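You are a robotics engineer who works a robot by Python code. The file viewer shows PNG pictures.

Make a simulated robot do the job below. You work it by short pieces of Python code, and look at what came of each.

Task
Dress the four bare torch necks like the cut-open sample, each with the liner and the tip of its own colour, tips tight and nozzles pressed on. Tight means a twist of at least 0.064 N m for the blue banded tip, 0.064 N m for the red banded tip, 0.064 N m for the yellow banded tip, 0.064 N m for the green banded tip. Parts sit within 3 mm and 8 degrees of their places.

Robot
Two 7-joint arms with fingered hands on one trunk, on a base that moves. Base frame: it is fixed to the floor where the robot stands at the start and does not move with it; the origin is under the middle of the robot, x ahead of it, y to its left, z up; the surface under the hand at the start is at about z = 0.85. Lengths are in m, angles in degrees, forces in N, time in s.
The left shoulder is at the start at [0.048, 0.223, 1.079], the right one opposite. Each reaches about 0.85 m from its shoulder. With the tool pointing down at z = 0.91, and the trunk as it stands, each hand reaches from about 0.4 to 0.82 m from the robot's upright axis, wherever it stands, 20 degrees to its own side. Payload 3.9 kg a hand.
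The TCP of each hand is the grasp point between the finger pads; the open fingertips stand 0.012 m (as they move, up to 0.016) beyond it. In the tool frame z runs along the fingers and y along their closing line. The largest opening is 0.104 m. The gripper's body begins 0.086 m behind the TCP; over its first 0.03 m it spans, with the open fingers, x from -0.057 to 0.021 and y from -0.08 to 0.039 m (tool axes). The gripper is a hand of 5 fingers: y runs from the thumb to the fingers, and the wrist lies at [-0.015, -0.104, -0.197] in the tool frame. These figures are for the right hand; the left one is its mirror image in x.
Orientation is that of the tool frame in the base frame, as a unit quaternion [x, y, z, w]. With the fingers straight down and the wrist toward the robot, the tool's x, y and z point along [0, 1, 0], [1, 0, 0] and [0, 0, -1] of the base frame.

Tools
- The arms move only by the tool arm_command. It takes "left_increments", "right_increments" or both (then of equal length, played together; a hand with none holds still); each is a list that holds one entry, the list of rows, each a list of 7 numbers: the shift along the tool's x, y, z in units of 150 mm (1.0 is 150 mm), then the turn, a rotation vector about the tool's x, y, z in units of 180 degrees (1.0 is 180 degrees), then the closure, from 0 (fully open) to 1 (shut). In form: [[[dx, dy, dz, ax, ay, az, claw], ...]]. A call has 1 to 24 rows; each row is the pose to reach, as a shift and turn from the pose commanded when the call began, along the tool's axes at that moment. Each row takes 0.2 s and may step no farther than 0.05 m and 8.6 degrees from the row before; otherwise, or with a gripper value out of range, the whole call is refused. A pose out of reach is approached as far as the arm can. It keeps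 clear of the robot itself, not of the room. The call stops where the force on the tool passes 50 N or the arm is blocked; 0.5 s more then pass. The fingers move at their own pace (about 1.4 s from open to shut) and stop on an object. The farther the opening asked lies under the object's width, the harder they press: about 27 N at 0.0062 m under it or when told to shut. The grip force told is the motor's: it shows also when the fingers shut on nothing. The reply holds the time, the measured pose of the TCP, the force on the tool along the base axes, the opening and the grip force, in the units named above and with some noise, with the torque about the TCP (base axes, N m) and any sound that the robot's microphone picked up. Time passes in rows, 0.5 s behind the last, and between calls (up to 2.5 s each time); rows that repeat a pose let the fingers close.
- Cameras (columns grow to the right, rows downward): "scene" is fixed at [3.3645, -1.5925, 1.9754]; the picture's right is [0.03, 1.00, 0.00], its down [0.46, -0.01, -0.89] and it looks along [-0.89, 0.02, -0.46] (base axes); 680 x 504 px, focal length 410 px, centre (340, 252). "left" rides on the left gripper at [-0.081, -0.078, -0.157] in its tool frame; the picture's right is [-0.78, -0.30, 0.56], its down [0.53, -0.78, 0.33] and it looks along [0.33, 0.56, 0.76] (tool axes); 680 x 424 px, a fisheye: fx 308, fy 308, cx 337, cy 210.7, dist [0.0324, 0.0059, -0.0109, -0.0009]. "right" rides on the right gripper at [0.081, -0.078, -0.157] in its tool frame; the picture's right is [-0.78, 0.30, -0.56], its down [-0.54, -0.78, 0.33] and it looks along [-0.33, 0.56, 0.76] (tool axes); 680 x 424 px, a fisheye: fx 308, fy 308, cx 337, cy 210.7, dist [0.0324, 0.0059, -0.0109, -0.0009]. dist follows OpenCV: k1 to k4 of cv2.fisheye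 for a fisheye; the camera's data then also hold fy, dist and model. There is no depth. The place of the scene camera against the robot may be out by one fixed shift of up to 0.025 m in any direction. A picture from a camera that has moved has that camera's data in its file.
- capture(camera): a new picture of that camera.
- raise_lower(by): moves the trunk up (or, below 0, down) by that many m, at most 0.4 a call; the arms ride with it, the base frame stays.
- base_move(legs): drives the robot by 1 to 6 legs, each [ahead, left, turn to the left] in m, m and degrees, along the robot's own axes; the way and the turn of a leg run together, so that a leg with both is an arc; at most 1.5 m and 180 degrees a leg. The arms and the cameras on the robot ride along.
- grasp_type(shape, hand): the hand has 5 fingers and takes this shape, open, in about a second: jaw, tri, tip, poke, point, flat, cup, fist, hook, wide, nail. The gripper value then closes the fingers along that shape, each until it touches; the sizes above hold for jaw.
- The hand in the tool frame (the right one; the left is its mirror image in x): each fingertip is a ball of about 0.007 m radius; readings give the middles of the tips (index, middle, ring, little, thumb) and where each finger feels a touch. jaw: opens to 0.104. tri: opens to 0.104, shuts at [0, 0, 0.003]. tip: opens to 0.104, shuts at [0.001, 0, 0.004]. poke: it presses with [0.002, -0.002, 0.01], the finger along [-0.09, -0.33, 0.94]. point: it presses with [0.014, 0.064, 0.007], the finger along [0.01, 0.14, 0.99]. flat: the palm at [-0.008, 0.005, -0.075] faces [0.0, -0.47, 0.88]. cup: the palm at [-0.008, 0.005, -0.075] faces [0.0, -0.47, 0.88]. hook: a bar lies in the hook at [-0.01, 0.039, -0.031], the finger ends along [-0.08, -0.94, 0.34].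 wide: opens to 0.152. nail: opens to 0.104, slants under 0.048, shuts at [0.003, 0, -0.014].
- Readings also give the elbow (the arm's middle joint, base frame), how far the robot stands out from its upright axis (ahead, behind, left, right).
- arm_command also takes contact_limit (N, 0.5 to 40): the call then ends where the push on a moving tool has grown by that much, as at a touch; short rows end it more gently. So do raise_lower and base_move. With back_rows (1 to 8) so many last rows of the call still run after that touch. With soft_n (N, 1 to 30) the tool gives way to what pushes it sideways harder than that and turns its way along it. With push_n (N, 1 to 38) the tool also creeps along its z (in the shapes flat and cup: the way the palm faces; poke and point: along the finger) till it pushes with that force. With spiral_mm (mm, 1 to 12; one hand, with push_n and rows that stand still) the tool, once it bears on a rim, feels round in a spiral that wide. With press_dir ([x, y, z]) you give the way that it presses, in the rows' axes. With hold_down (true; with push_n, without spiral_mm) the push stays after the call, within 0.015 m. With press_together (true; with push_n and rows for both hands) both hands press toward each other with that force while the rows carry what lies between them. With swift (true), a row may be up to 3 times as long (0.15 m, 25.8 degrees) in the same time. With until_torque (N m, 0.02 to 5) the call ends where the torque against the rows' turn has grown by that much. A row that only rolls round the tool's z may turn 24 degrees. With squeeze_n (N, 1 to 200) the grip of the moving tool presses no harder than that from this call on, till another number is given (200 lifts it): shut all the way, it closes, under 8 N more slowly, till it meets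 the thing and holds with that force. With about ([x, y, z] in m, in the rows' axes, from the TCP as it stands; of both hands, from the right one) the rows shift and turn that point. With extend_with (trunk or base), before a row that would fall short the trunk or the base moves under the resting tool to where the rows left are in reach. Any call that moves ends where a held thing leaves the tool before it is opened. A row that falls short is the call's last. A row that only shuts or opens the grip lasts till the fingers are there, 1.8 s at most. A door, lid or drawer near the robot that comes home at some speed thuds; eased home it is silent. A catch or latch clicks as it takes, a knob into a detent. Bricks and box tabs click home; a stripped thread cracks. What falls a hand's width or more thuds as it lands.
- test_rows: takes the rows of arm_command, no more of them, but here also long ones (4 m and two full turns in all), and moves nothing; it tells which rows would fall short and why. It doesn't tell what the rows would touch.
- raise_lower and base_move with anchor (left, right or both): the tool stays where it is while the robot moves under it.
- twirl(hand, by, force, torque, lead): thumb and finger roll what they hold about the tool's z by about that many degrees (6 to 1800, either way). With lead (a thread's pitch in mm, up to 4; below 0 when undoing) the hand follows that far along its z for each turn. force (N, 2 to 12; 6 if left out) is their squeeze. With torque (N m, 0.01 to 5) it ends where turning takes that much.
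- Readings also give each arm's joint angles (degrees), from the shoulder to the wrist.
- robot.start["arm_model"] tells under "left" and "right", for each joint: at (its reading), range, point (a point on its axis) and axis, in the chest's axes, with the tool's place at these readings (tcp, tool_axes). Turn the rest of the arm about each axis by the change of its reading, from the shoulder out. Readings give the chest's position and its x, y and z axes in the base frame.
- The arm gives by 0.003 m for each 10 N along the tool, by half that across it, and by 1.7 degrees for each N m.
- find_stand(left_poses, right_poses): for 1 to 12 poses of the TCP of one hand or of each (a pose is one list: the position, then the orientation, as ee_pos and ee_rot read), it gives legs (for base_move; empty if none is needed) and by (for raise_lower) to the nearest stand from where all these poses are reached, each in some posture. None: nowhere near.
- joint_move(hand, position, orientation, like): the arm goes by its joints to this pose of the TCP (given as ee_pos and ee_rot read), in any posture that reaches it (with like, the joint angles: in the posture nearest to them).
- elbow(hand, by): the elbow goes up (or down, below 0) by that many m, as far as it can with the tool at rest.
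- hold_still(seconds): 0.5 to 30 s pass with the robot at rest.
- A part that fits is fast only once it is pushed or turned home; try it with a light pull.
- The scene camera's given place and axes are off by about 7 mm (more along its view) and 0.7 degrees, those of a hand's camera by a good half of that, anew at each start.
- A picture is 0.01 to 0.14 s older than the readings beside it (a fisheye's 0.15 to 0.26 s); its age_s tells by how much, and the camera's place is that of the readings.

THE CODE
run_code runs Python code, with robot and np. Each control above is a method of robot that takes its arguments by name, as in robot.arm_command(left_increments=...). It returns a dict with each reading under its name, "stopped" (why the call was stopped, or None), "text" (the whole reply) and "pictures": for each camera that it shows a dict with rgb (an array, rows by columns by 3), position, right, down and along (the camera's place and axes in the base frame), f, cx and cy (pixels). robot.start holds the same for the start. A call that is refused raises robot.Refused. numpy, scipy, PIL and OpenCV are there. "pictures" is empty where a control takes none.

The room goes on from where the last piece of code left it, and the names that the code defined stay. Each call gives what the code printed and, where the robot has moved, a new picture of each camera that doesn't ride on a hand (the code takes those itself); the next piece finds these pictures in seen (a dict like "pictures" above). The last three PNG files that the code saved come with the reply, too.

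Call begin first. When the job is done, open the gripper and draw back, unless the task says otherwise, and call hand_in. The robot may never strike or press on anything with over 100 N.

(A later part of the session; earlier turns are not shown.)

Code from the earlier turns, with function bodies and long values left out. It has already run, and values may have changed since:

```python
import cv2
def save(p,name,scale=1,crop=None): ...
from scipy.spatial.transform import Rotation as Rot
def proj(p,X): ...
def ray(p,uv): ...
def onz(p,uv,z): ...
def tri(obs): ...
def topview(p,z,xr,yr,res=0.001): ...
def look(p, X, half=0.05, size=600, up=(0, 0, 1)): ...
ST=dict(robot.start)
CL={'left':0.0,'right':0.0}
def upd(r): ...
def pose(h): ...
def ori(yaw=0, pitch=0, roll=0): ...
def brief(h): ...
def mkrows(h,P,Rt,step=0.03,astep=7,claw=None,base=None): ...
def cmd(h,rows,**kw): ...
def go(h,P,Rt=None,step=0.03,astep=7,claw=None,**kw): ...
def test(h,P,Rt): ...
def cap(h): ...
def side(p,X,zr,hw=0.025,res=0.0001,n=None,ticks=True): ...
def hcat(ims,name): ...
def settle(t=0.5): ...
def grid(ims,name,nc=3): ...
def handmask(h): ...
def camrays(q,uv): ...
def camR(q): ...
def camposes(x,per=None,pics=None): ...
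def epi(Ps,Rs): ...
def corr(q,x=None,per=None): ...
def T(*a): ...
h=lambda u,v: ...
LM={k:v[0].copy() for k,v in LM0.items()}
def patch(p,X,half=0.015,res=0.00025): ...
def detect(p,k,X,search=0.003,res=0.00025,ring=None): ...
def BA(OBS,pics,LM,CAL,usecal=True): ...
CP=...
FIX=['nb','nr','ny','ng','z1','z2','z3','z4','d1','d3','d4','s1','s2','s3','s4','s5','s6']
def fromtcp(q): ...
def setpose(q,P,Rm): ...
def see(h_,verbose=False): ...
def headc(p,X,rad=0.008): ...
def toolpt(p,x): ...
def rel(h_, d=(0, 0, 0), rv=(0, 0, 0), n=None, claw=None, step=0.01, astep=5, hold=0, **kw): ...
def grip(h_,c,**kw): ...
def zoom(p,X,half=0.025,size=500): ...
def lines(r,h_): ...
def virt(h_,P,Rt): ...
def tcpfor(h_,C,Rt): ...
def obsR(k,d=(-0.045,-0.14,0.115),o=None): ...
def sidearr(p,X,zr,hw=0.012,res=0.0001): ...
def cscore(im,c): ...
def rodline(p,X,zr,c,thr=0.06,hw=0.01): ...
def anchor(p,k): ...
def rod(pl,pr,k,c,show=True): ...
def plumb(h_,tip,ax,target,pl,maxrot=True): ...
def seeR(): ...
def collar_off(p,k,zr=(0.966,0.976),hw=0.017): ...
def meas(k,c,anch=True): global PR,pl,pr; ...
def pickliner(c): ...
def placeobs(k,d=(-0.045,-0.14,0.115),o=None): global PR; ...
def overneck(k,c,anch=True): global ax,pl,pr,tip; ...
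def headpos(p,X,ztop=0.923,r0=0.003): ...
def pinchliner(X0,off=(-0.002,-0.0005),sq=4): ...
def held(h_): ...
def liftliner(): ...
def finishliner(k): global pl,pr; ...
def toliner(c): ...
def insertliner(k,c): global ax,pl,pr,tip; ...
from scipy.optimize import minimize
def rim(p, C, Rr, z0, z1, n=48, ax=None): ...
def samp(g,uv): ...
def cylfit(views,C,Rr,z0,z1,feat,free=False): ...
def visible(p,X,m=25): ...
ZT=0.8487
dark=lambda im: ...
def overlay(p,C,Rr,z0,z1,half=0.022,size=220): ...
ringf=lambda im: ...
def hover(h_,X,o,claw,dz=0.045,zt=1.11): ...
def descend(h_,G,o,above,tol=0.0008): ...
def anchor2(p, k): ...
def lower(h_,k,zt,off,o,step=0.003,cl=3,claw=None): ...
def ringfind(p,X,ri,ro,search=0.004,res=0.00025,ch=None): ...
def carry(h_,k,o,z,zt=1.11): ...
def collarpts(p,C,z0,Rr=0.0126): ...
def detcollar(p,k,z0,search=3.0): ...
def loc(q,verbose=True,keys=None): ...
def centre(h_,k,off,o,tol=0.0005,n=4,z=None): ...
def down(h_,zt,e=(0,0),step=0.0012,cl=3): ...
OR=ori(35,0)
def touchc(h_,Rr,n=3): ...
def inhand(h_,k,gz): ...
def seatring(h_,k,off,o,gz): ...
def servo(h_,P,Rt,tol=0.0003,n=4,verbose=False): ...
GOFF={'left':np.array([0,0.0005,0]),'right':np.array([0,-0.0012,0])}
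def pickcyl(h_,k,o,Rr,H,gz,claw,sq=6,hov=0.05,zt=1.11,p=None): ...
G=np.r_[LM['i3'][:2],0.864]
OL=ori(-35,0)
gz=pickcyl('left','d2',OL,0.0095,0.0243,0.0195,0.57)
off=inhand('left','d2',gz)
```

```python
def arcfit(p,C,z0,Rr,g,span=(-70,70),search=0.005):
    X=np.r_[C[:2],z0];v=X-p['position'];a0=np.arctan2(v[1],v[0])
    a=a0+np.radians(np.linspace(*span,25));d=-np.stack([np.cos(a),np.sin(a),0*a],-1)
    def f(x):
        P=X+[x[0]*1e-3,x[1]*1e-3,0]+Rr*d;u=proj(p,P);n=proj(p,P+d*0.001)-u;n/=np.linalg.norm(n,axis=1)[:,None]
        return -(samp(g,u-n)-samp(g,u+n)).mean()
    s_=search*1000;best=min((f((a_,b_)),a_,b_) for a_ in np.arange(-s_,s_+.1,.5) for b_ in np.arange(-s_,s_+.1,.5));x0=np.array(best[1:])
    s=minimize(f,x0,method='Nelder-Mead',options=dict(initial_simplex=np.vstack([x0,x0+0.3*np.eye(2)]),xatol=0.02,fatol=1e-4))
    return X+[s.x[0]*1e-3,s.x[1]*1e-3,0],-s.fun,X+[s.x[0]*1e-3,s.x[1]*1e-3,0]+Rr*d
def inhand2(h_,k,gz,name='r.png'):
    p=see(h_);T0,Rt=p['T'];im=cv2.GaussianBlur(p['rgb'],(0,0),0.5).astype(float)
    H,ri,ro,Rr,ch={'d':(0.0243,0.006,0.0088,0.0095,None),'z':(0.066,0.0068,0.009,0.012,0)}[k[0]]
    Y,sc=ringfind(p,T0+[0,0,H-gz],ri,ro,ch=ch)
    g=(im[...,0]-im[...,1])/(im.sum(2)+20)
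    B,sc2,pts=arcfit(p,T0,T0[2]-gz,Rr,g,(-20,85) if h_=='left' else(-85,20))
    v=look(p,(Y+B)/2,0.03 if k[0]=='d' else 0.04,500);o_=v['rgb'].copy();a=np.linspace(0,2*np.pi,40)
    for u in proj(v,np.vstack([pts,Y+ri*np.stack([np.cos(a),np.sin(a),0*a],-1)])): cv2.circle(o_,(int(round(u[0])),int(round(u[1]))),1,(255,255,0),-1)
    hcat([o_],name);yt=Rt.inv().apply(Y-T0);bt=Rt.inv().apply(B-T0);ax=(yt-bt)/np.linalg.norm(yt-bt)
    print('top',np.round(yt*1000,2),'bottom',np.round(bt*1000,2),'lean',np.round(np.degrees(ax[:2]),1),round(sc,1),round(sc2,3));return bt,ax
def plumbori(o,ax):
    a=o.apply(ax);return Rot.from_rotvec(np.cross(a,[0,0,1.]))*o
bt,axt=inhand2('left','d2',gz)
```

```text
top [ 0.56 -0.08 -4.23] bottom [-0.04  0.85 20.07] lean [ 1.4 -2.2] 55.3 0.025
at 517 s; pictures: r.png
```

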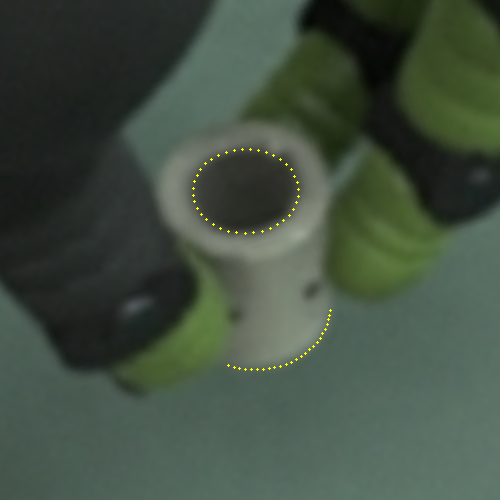

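```python
def centre3(h_,k,pt,zb,tol=0.0005,n=4):
    for i in range(n+1):
        p=see(h_);e=np.r_[LM[k][:2],zb]-toolpt(p,pt);print('  centre',np.round(e*1000,2))
        if (np.linalg.norm(e[:2])<tol and abs(e[2])<0.0015) or i==n: return p,e
        rel(h_,e*[0.65,0.65,1] if np.linalg.norm(e[:2])<0.003 else e,hold=2,step=0.003,contact_limit=3)
def seatdiff(h_,k,o,bt,axt):
    o2=plumbori(o,axt);p=carry(h_,k,o2,1.044+bt[2])
    p,e=centre3(h_,k,bt,1.041,0.001,3);ims=[side(p,LM[k],(0.97,1.08),res=0.00016)]
    r=down(h_,1.0215+bt[2],step=0.002)
    if r['stopped']: hcat(ims,'s.png');raise Exception('stop1')
    p,e=centre3(h_,k,bt,1.021,0.0006,4);ims.append(side(p,LM[k],(0.97,1.08),res=0.00016))
    r=down(h_,1.007+bt[2],step=0.001)
    if not r['stopped']:
        d=np.clip(np.array(r[h_+'_mean force'][:2])*0.0004,-0.001,0.001);r=down(h_,0.9905+bt[2],d,cl=3.5)
    p=see(h_);zb=toolpt(p,bt)[2];print('bottom at',zb);ims.append(side(p,LM[k],(0.97,1.08),res=0.00016));hcat(ims,'s.png')
    if zb>0.998: raise Exception('high')
    grip(h_,0.65);rel(h_,(0,0,0.06),hold=1);p=see(h_);ims.append(side(p,LM[k],(0.97,1.08),res=0.00016));hcat(ims,'s.png')
seatdiff('left','nr',OL,bt,axt)
```

```text
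servo 2 [ 0.44 -0.22  0.79] [-0.04  0.02 -0.05]
  centre [ 0.12 -0.59 -2.2 ]
  centre [-0.16  0.71 -0.26]
  down z 1.0412 F [-0.34, -0.58, -0.29] [-0.7, 1.1, -0.4] None
  centre [-0.11 -0.75 -1.13]
  centre [-0.58 -0.59 -0.49]
  centre [ 0.41  0.57 -0.67]
  centre [ 0.08  0.68 -0.27]
  centre [-0.54 -0.1   0.68]
  down z 1.0241 F [-1.4, -0.4, 0.34] [-1.4, 0.0, -0.1] None
  down z 1.0118 F [-1.31, 0.08, 0.14] [-0.2, -0.5, -0.6] None
bottom at 0.9924781851578356
at 545 s; pictures: scene, s.png
```

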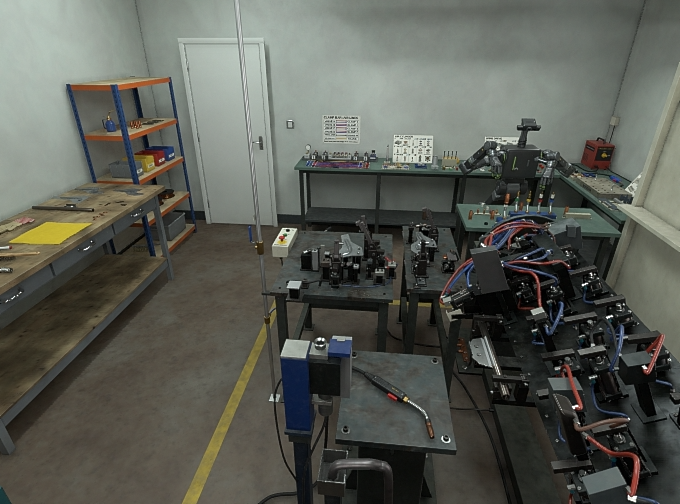

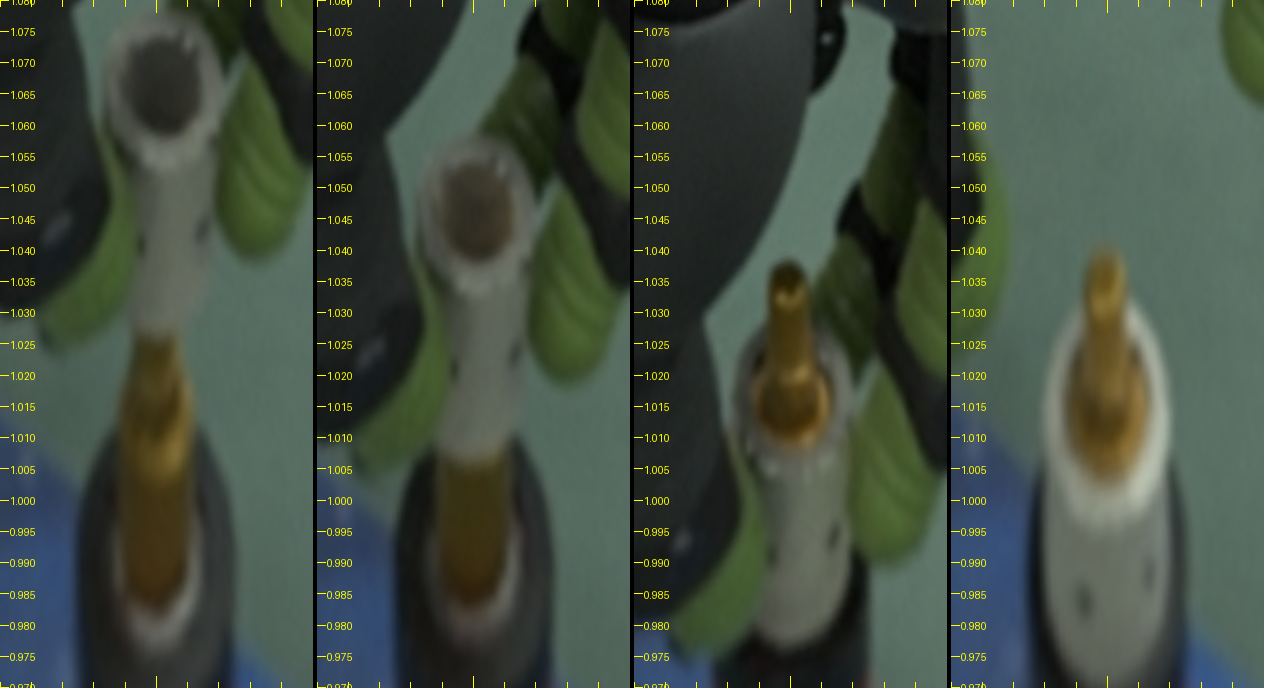

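```python
go('left',pose('left')[0]+[0,0,0.05]);go('left',(0.50,0.30,1.13),OL)
r=upd(robot.base_move(legs=[[0.06,-0.10,0]]));print(r['text'])
settle();pl=see('left',True);pr=see('right',True)
for yaw in(15,5,-5): print(yaw,test('right',np.r_[LM['i3'][:2],0.864],ori(yaw,0)).split('\n')[0][:330])
save(pr,'r.png',1)
```

```text
time: 551.2
left_ee_pos: [0.5625, 0.2003, 1.1306]
left_ee_rot: [0.888, 0.46, 0.001, 0.0]
left_ft_force: [-0.1, -1.3, 0.3]
left_wrist_torque: [-0.04, -0.01, 0.02]
left_width: 0.0358
left_finger_force: 0.2
left_shape: tri
left_fingertips: [[-0.0092, 0.0261, 0.0044], [0.0089, 0.0253, 0.0042], [0.0248, -0.0079, -0.0548], [0.0359, -0.0082, -0.062], [-0.0002, -0.0252, 0.0032]]
left_joint angles: [76.9, 51.0, -31.1, 94.0, 80.8, -99.2, -1.7]
left_elbow: [0.2969, 0.3727, 1.1107]
right_ee_pos: [0.5596, -0.4796, 1.1314]
right_ee_rot: [0.645, 0.764, -0.003, -0.001]
right_ft_force: [0.2, 0.9, -0.2]
right_wrist_torque: [-0.02, -0.01, 0.01]
right_width: 0.0395
right_finger_force: 0.1
right_shape: tri
right_fingertips: [[0.008, 0.0273, 0.0035], [-0.0078, 0.0275, 0.0043], [-0.025, -0.0068, -0.0558], [-0.0364, -0.0084, -0.0628], [0.0003, -0.0288, 0.0033]]
right_joint angles: [75.1, 58.9, -29.8, 95.8, 71.2, -99.8, 13.6]
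right_elbow: [0.2615, -0.5985, 1.1185]
trunk travel left (down, up): [-0.273, 0.119]
robot x, y, heading: [0.0635, -0.0981, 0.0]
stands out: [0.564, 0.382, 0.549, 0.574]
chest position: [0.0468, -0.0991, 1.1579]
chest axes: [[0.9986, 0.0, -0.0533], [0.0, 1.0, -0.0001], [0.0533, 0.0001, 0.9986]]
 loc left ['z1', 'z2', 's1', 's2', 'cb', 'cr'] corr [ 0.1 -0.1  0.   0.2 -0.5 -0.5] res [0.2 0.1 0.2 0.4 0.1 0.3]
 loc right ['z3', 'z4', 'd3', 'd4', 's3', 's4', 's5', 's6', 'cg'] corr [-0.1 -0.2 -0.1 -0.1  0.4 -1. ] res [0.1 0.2 0.1 0.1 0.2 0.1 0.1 0.3 0.3]
15 every row is in reach
5 every row is in reach
-5 every row is in reach
at 552 s; pictures: scene, r.png
```

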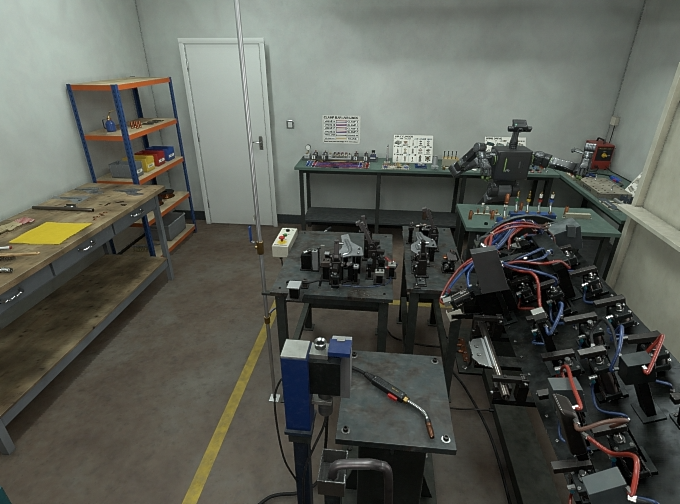

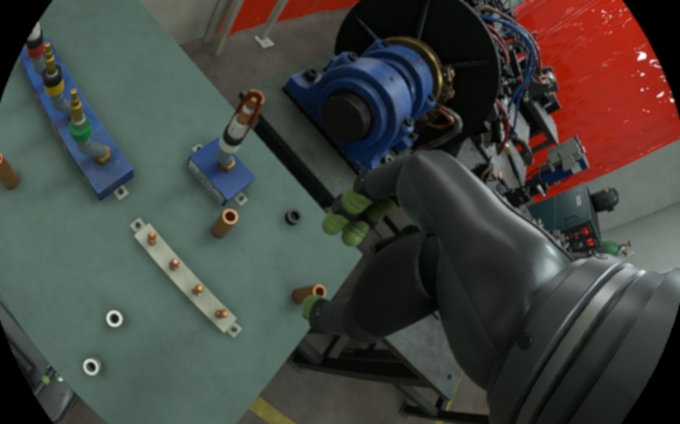

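```python
o=ori(10,0)
gz=pickcyl('right','i3',o,0.0123,0.0143,0.0158,0.5,hov=0.075)
print(ST['right_joint angles'])
rel('right',(0,0,0.04),hold=1)
off=inhand('right','i3',gz)
```

```text
right t 556.3 p [ 0.7332 -0.488   0.9361] F [0.1, -0.6, 0.6] T [-0.01, -0.01, 0.01] w 0.0501 g 0.0 stop None
 loc right ['z3', 's6'] corr [-0.6 -0.4 -0.2 -0.1  0.6  0.2] res [0.1 1.1]
found [ 0.7339 -0.4882] moved mm [ 1.1 -0.6] 0.4089660871545775
 servo 2 [ 0.84  0.82 -0.74] [-0.09 -0.06 -0.  ]
 servo 1 [-0.19 -0.24 -0.84] [-0.05 -0.05  0.01]
w 0.0168 6.6 [[0.0072, 0.0107, 0.0037], [-0.0054, 0.012, 0.0038], None, None, [-0.0001, -0.012, 0.0035]] [-0.03, -0.12, 0.06]
[65.2, 36.7, -37.9, 51.3, 57.1, -63.6, -10.3]
in hand: picture [-0.31 -0.28] touch [2.28 0.37] 0.39427306881160384
at 567 s; pictures: scene, l.png, r.png
```

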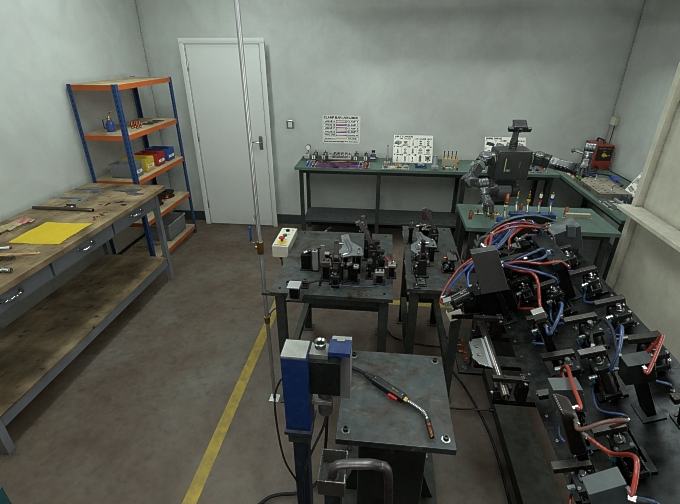

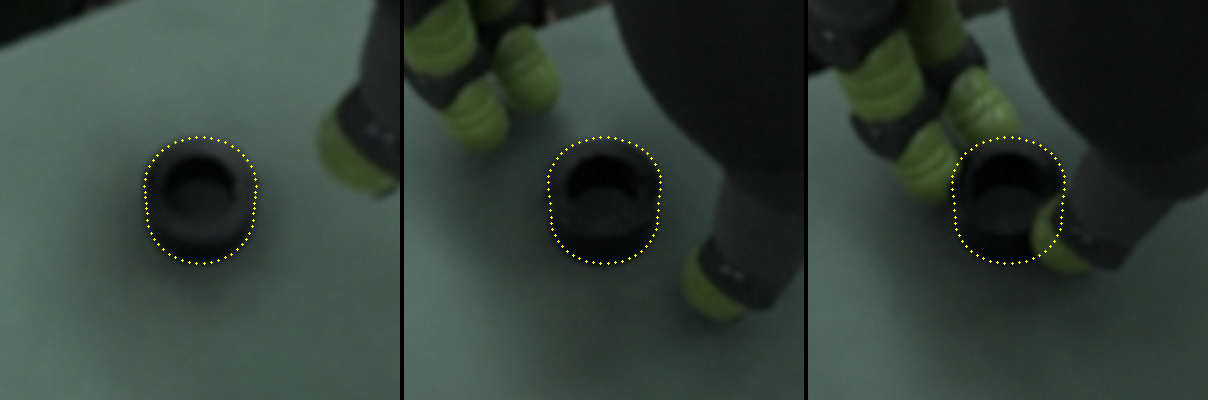

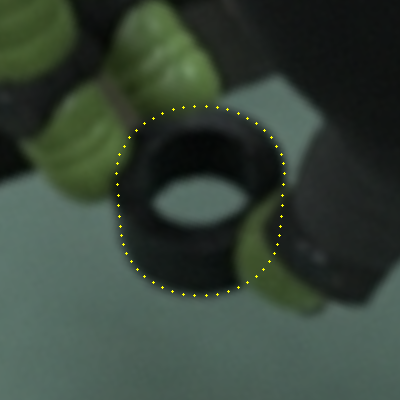

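```python
off=(0.2e-3,-0.3e-3)
for k in('ng','ny','nr','nb'): print(k,[test('right',np.r_[LM[k][:2],1.06],ori(y,0)).split('\n')[0][:90] for y in(20,35,50)])
p=carry('right','ng',OR,1.06,zt=1.125)
p,e=centre('right','ng',off,OR,tol=0.001)
seatring('right','ng',off,OR,gz);print(ST['right_joint angles'])
```

```text
ng ['every row is in reach', 'every row is in reach', 'every row is in reach']
ny ['every row is in reach', 'every row is in reach', 'every row is in reach']
nr ['every row is in reach', 'every row is in reach', 'every row is in reach']
nb ['every row is in reach', 'every row is in reach', 'every row is in reach']
 servo 2 [-0.21  1.08 -0.41] [ 0.1   0.23 -0.17]
  centre [0.15 0.94 0.  ]
  down z 1.016 F [0.15, 0.45, -0.34] [-0.2, -0.9, 0.1] None
  centre [-0.48  1.37  0.  ]
  centre [-0.55 -0.04  0.  ]
  down z 0.994 F None [-0.2, 0.4, 0.6] stopped in row 22 (r
bottom at 0.9782524737603848
[72.4, 31.9, -40.2, 105.8, 63.9, -96.6, 20.3]
at 591 s; pictures: scene, s.png
```

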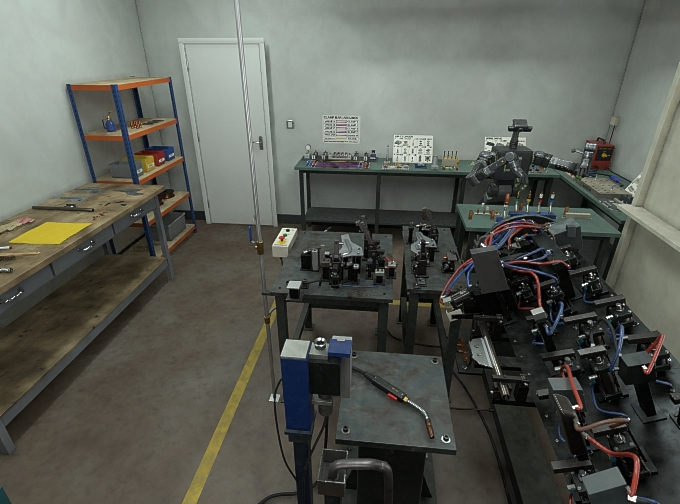

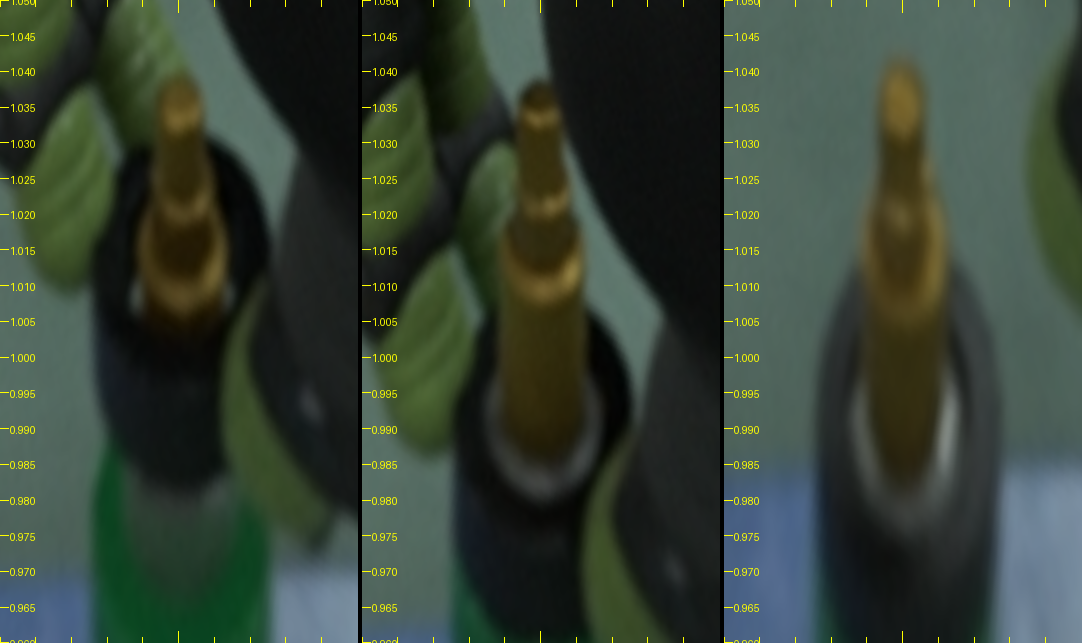

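```python
go('right',pose('right')[0]+[0,0,0.06]);go('right',(0.52,-0.45,1.13),ori(15,0))
r=upd(robot.base_move(legs=[[-0.0635,0.098,0]]));print(r['robot x, y, heading'])
o=ori(15,0)
gz=pickcyl('right','d3',o,0.0095,0.0243,0.0195,0.55)
rel('right',(0,0,0.03),hold=1)
bt,axt=inhand2('right','d3',gz)
```

```text
[-0.003, -0.0004, 0.1]
right t 600.6 p [ 0.442 -0.377  0.925] F [0.0, 0.4, 0.4] T [-0.01, 0.01, 0.01] w 0.0446 g 0.1 stop None
 loc right ['d4', 's3', 's4'] corr [-0.9 -0.4  0.  -0.3  0.4 -0.6] res [0.1 0.4 0.2]
found [ 0.4433 -0.3764] moved mm [-0.1 -0.1] 97.51486
 servo 1 [-0.19  0.29 -0.39] [ 0.26 -0.1   0.08]
 servo 0 [-0.2   0.42 -1.2 ] [ 0.36 -0.13  0.12]
w 0.0073 5.9 [[0.006, 0.0029, 0.0049], [-0.0057, 0.0059, 0.0043], None, None, [-0.0009, -0.01, 0.0027]] [-0.02, 0.23, 0.43]
top [-1.37 -2.7  -3.37] bottom [-1.3  -2.5  20.93] lean [-0.2 -0.5] 58.0 0.024
at 610 s; pictures: scene, l.png, r.png
```

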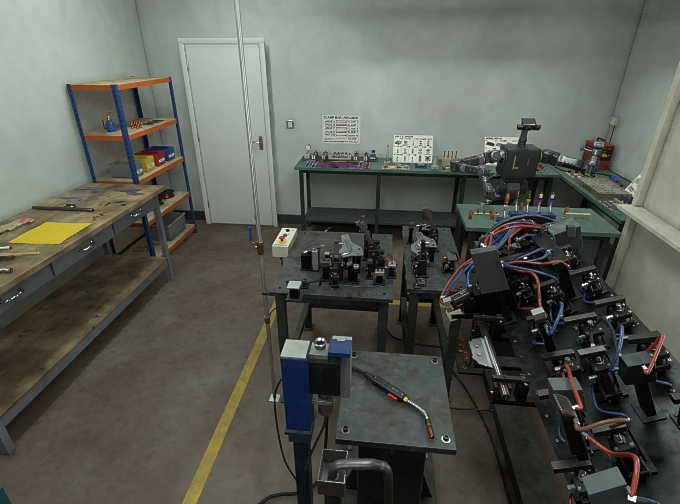

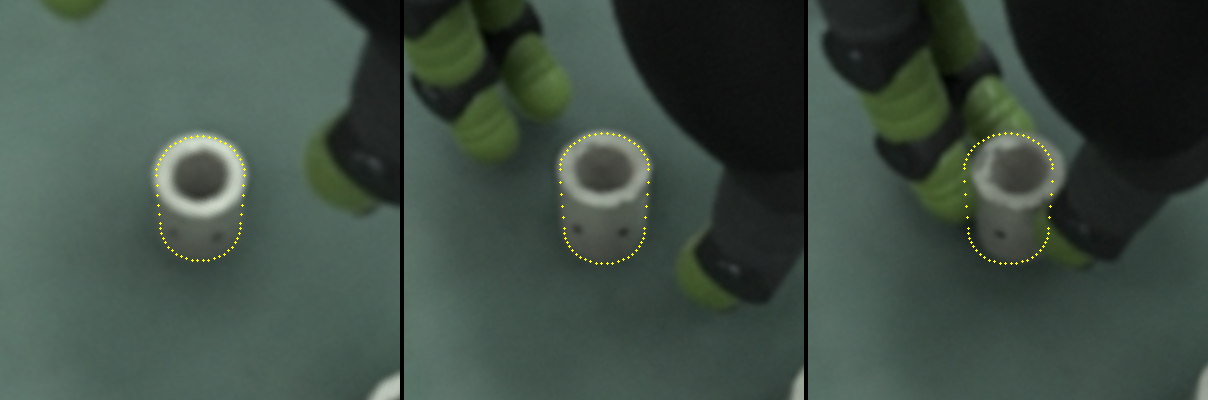

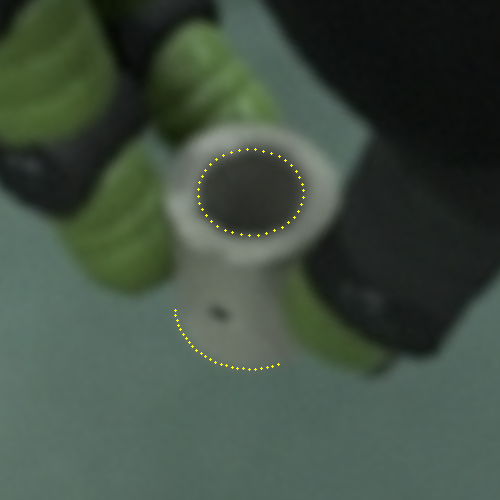

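```python
seatdiff('right','ny',OR,bt,axt)
```

```text
servo 2 [ 0.58 -0.98 -0.12] [ 0.01  0.02 -0.01]
  centre [ 1.96  1.61 -3.18]
  centre [0.02 1.11 0.35]
  centre [ 0.25  1.24 -0.2 ]
  centre [ 0.08  0.45 -0.13]
  down z 1.0414 F [-0.02, -0.23, -0.39] [-0.5, -1.0, 0.3] None
  centre [-1.15 -0.74  1.06]
  centre [-0.11 -0.27  0.19]
  down z 1.0308 F [-0.11, 0.35, 0.1] [0.2, 0.8, -0.4] None
  down z 1.0126 F None [-0.1, 0.7, 2.1] stopped in row 18 (r
bottom at 0.9918776269238639
at 636 s; pictures: scene, s.png
```

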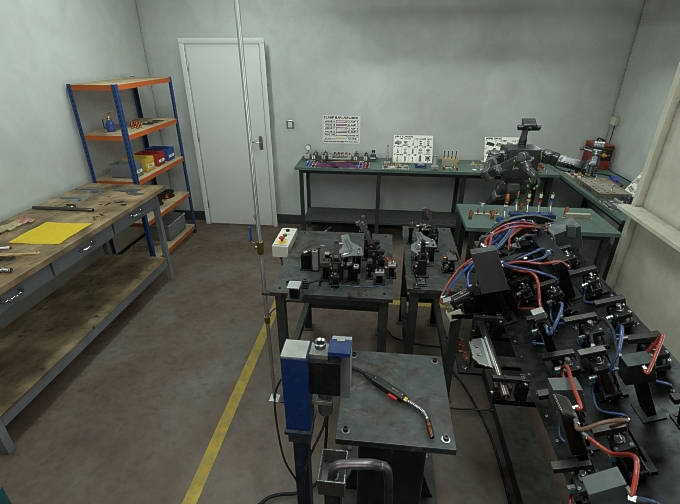

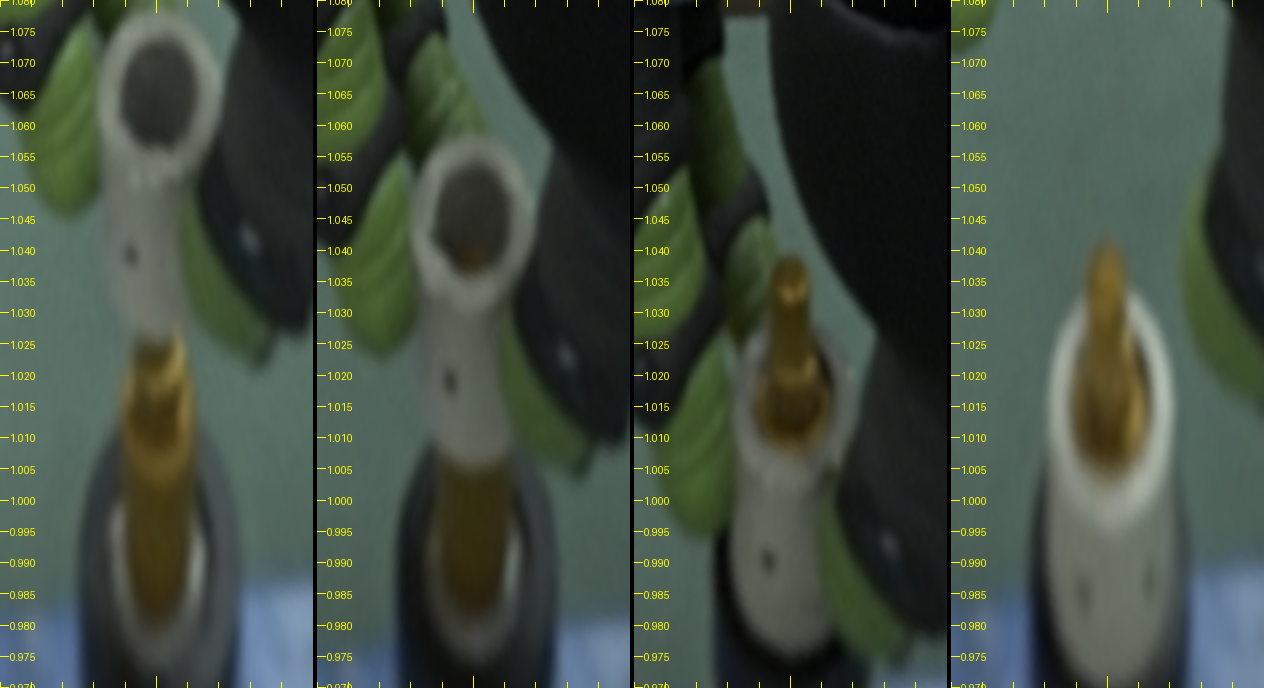

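```python
o=ori(5,0)
gz=pickcyl('right','d4',o,0.0095,0.0243,0.0195,0.55)
rel('right',(0,0,0.03),hold=1)
bt,axt=inhand2('right','d4',gz)
```

```text
right t 642.5 p [ 0.3747 -0.3859  0.9245] F [-0.1, 0.4, 0.4] T [0.0, 0.0, 0.02] w 0.0438 g 0.1 stop None
 loc right ['z3', 's3', 's4'] corr [ 0.   0.4 -0.2  0.6  0.3  0.3] res [0.1 0.4 0.3]
found [ 0.3758 -0.388 ] moved mm [ 0.2 -0.4] 93.928894
 servo 1 [ 0.64 -0.6  -0.61] [0.22 0.09 0.43]
 servo 2 [-0.41 -0.66 -0.44] [-0.31  0.15 -0.11]
w 0.011 5.6 [[0.0065, 0.0101, 0.0039], [-0.0066, 0.0085, 0.0044], None, None, [0.0009, -0.0081, 0.0031]] [-0.05, -0.05, 0.18]
top [ 0.2   0.78 -4.61] bottom [-0.16  0.78 19.69] lean [ 0.8 -0. ] 52.8 0.024
at 653 s; pictures: scene, l.png, r.png
```

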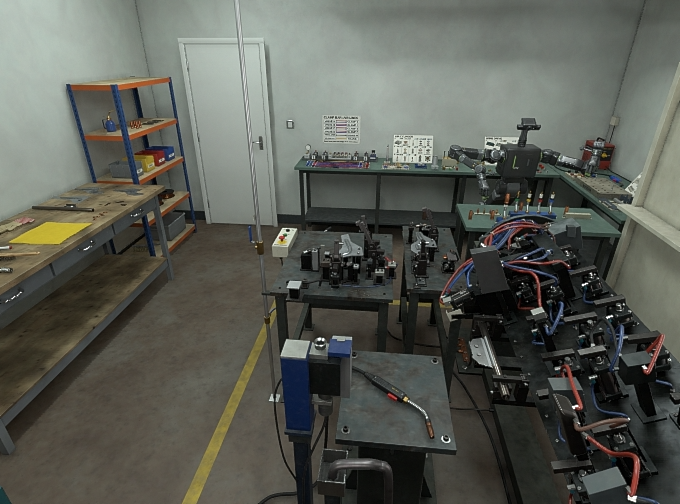

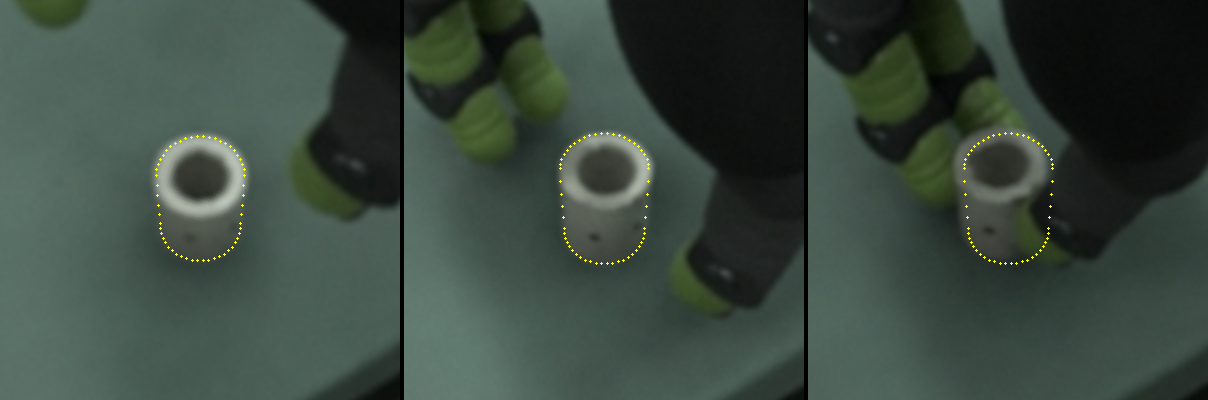

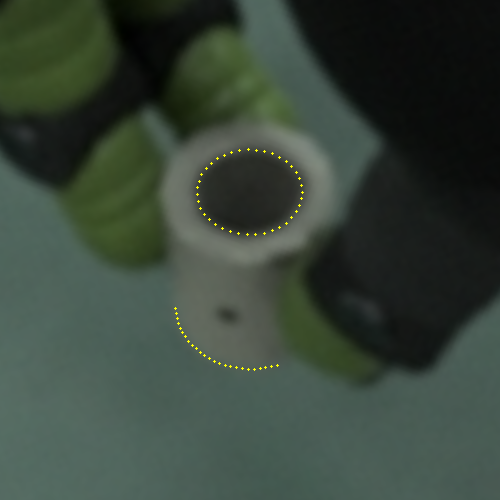

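```python
seatdiff('right','ng',OR,bt,axt)
go('right',pose('right')[0]+[0,0,0.04]);go('right',(0.54,-0.42,1.11),ori(10,0))
upd(robot.grasp_type(shape='tip',hand='right'));CL['right']=0;grip('right',0.7)
TV=[]
for P,o in(((0.56,-0.47,0.955),ori(5,15)),((0.56,-0.53,0.955),ori(5,15)),((0.53,-0.46,0.95),ori(45,5)),((0.52,-0.50,0.95),ori(-25,5))):
    go('right',P,o,step=0.02);settle();TV.append(see('right',True))
grid(TV,'r.png',2)
```

```text
servo 2 [-0.49  0.08  0.45] [-0.06  0.    0.25]
  centre [-1.04 -0.49 -2.57]
  centre [-0.48 -0.92 -0.36]
  centre [-0.63 -0.2  -0.15]
  down z 1.042 F [0.2, 0.02, 0.11] [0.1, 0.5, -0.2] None
  centre [-0.36 -0.27 -0.87]
  down z 1.024 F [-0.16, -0.22, -0.03] [-0.1, 0.0, -0.2] None
  down z 1.0133 F [0.34, -1.01, 0.11] [0.8, -0.2, -0.7] None
bottom at 0.9923006981411819
 loc right ['z3', 's3', 's4'] corr [-0.4  0.  -0.3  0.   0.5  0. ] res [0.  0.2 0.4]
 loc right ['z3', 's3', 's4', 's5', 's6'] corr [-0.1  0.3 -0.1  0.7 -0.  -0. ] res [0.2 0.4 0.2 0.4 1.9]
 loc right ['z4', 's3', 's4'] corr [-1.   0.3 -0.4  0.7  1.  -0. ] res [0.1 0.3 0.5]
 loc right ['z3', 's3', 's4', 's5', 's6'] corr [-0.3 -0.6 -0.4 -0.4  0.5 -0.7] res [0.  0.4 0.1 0.2 0.6]
at 693 s; pictures: scene, s.png, r.png
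```

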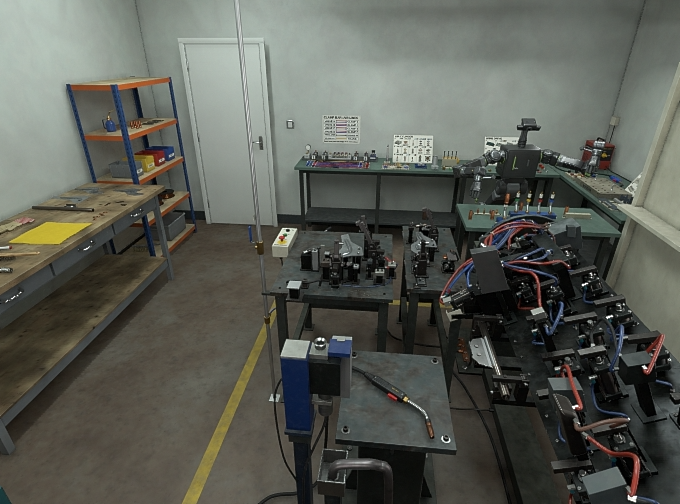

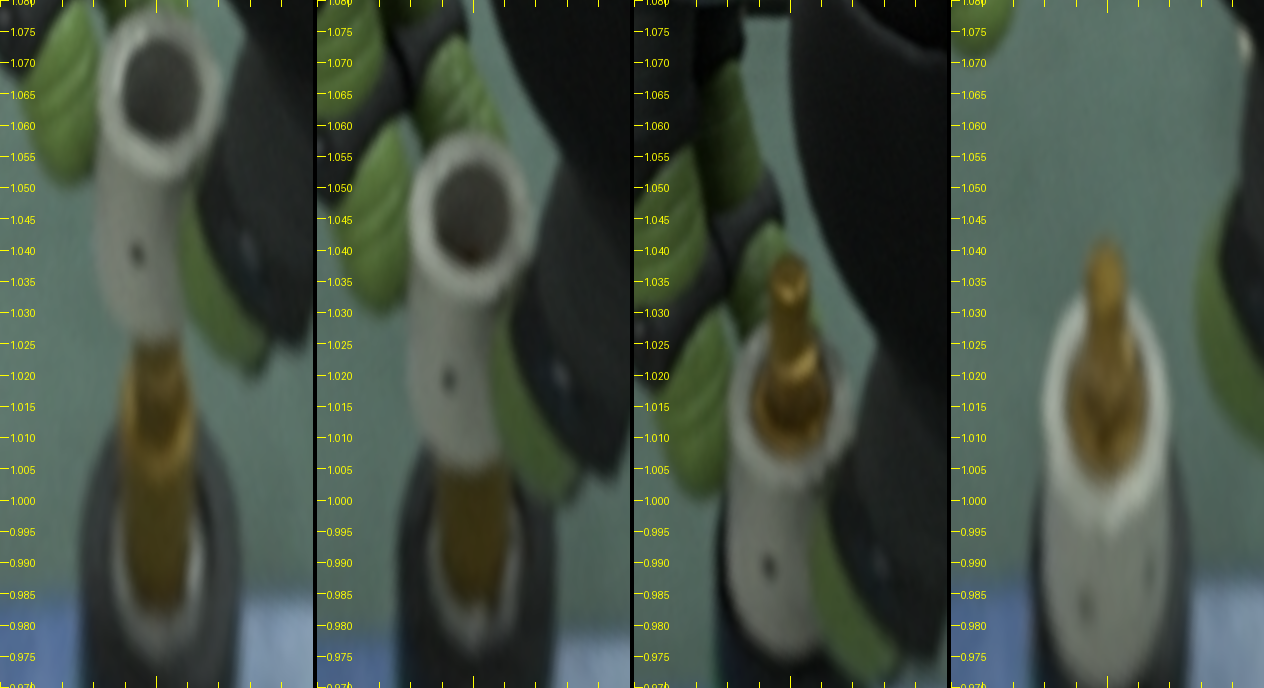

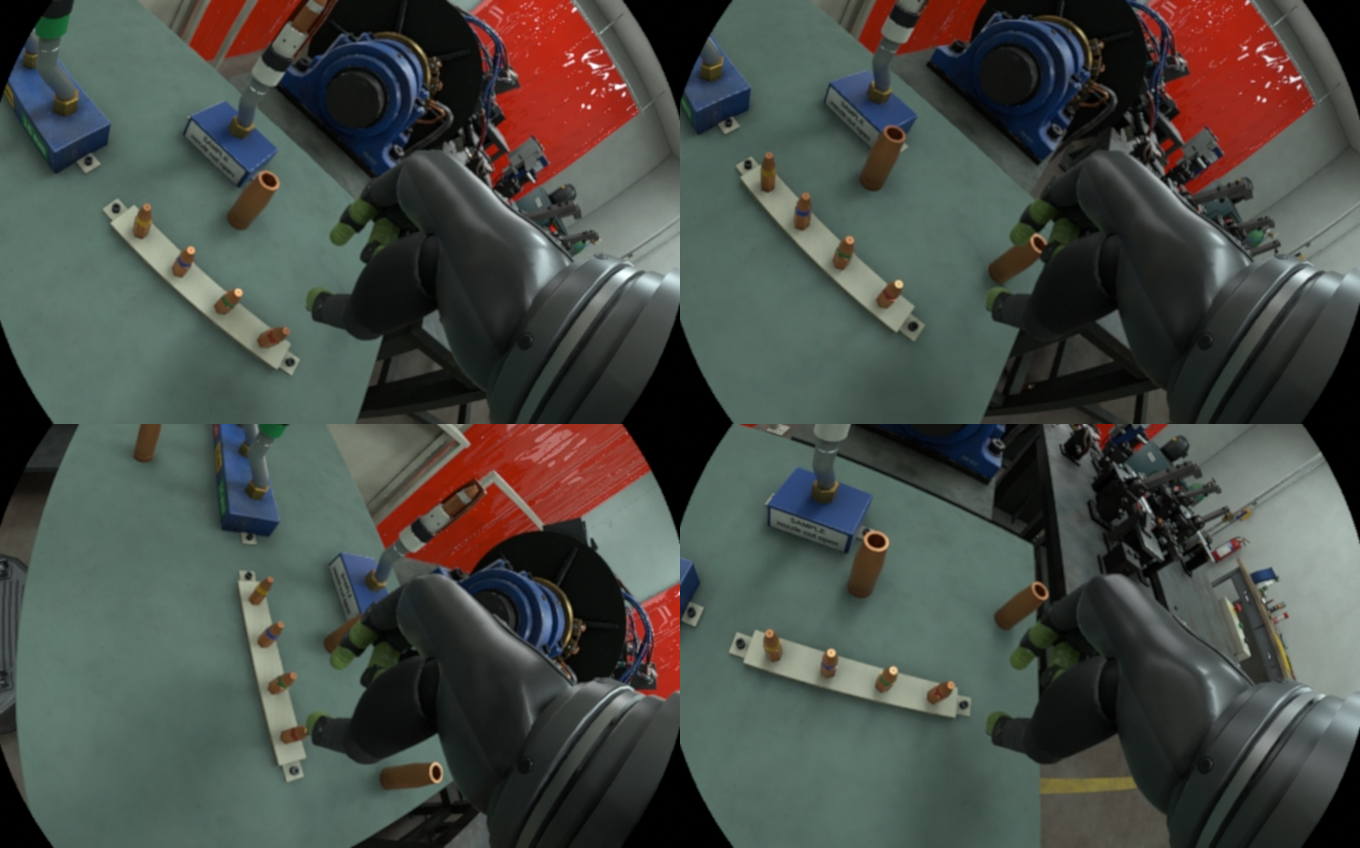

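```python
def topdisc(p,X,r0=0.0027,search=0.004,res=0.00025):
    im,P=patch(p,X,0.006+search,res);g=im[...,0].astype(np.float32)*1.0-0.3*im[...,1]
    n=int(0.0045/res);yy,xx=np.mgrid[-n:n+1,-n:n+1]*res;r=np.hypot(xx,yy)
    inn=np.clip((r0-r)/res+.5,0,1);out=np.clip((r0+0.0015-r)/res+.5,0,1)-inn
    c=cv2.filter2D(g,-1,(inn/inn.sum()-out/out.sum()).astype(np.float32));m=int(search/res);c0=g.shape[0]//2;sub=c[c0-m:c0+m+1,c0-m:c0+m+1]
    i,j=np.unravel_index(sub.argmax(),sub.shape);return X+np.array([-(i-m)*res,-(j-m)*res,0]),sub.max()
ims=[]
for k in('ty','tb','tg','tr'):
    X=LM[k].copy();X[2]=0.893
    for it in range(2):
        ob=[(p,proj(p,topdisc(p,X)[0])) for p in TV+[CP[5],CP[2]]];X,e=tri(ob)
    LM[k]=X;print(k,X,np.abs(e).max())
    ims+=[side(p,X,(0.845,0.905),hw=0.011,res=0.00012) for p in(TV[1],TV[2])]
hcat(ims,'s.png')
```

```text
ty [ 0.5536 -0.3489  0.8956] 0.3
tb [ 0.5476 -0.3933  0.8951] 0.4
tg [ 0.5414 -0.4377  0.8951] 0.3
tr [ 0.5378 -0.484   0.8897] 3.0
at 693 s; pictures: s.png
```

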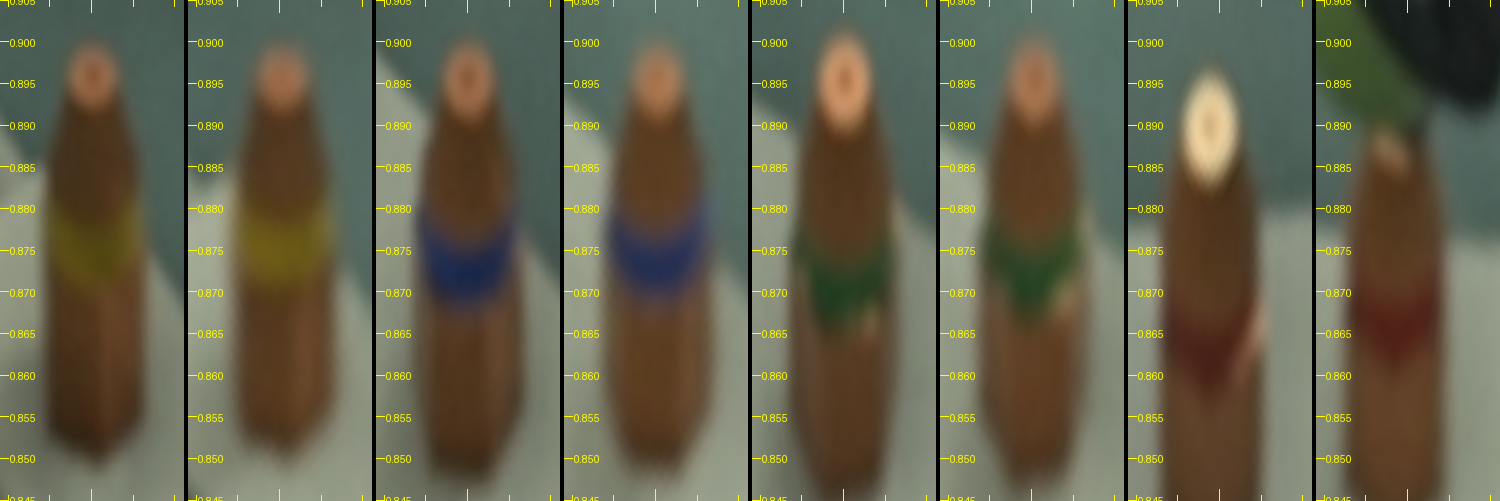

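```python
LM['tr']=np.array([0.5353,-0.4821,0.8953])
for k in('ty','tb','tg'):LM[k][2]=0.8953
SX,e=tri([(CP[3],h(245,448)),(CP[5],h(526,77)),(CP[2],h(420,182)),(CP[4],h(436,176))]);print('sample tip top',SX,e)
LM['sample']=SX
p=hover('right',LM['tg'],ori(22,0),0.7,0.02,zt=0.97)
def hexview(p,k):
    v=look(p,LM[k]-[0,0,0.027],0.014,300);im=np.clip((v['rgb'].astype(float)-20)*2.2,0,255).astype(np.uint8)
    d=LM[k]-p['position'];cv2.putText(im,'%s az %.0f'%(k,np.degrees(np.arctan2(d[1],d[0]))),(5,15),0,0.5,(255,255,0));cv2.line(im,(150,280),(150,300),(0,255,255));return im
grid([hexview(q,k) for k in('tg','ty','tr','tb') for q in(p,TV[1],TV[2],TV[3])],'r.png',4)
hcat([side(CP[4],SX,(0.96,1.07)),side(CP[5],SX,(0.96,1.07))],'s.png')
```

```text
sample tip top [ 0.6856 -0.3489  1.0543] [array([-0.8,  0.1]), array([0.2, 0.2]), array([ 0.1, -0.2]), array([ 0.6, -0.1])]
right t 697.0 p [ 0.5402 -0.4362  0.912 ] F [-0.1, 0.0, -0.6] T [-0.01, -0.03, -0.03] w 0.0326 g 0.1 stop None
 loc right ['s3', 's4'] corr [ 0.   0.1  0.1  0.1 -0.1 -0.1] res [0.6 0.5]
at 697 s; pictures: scene, r.png, s.png
```

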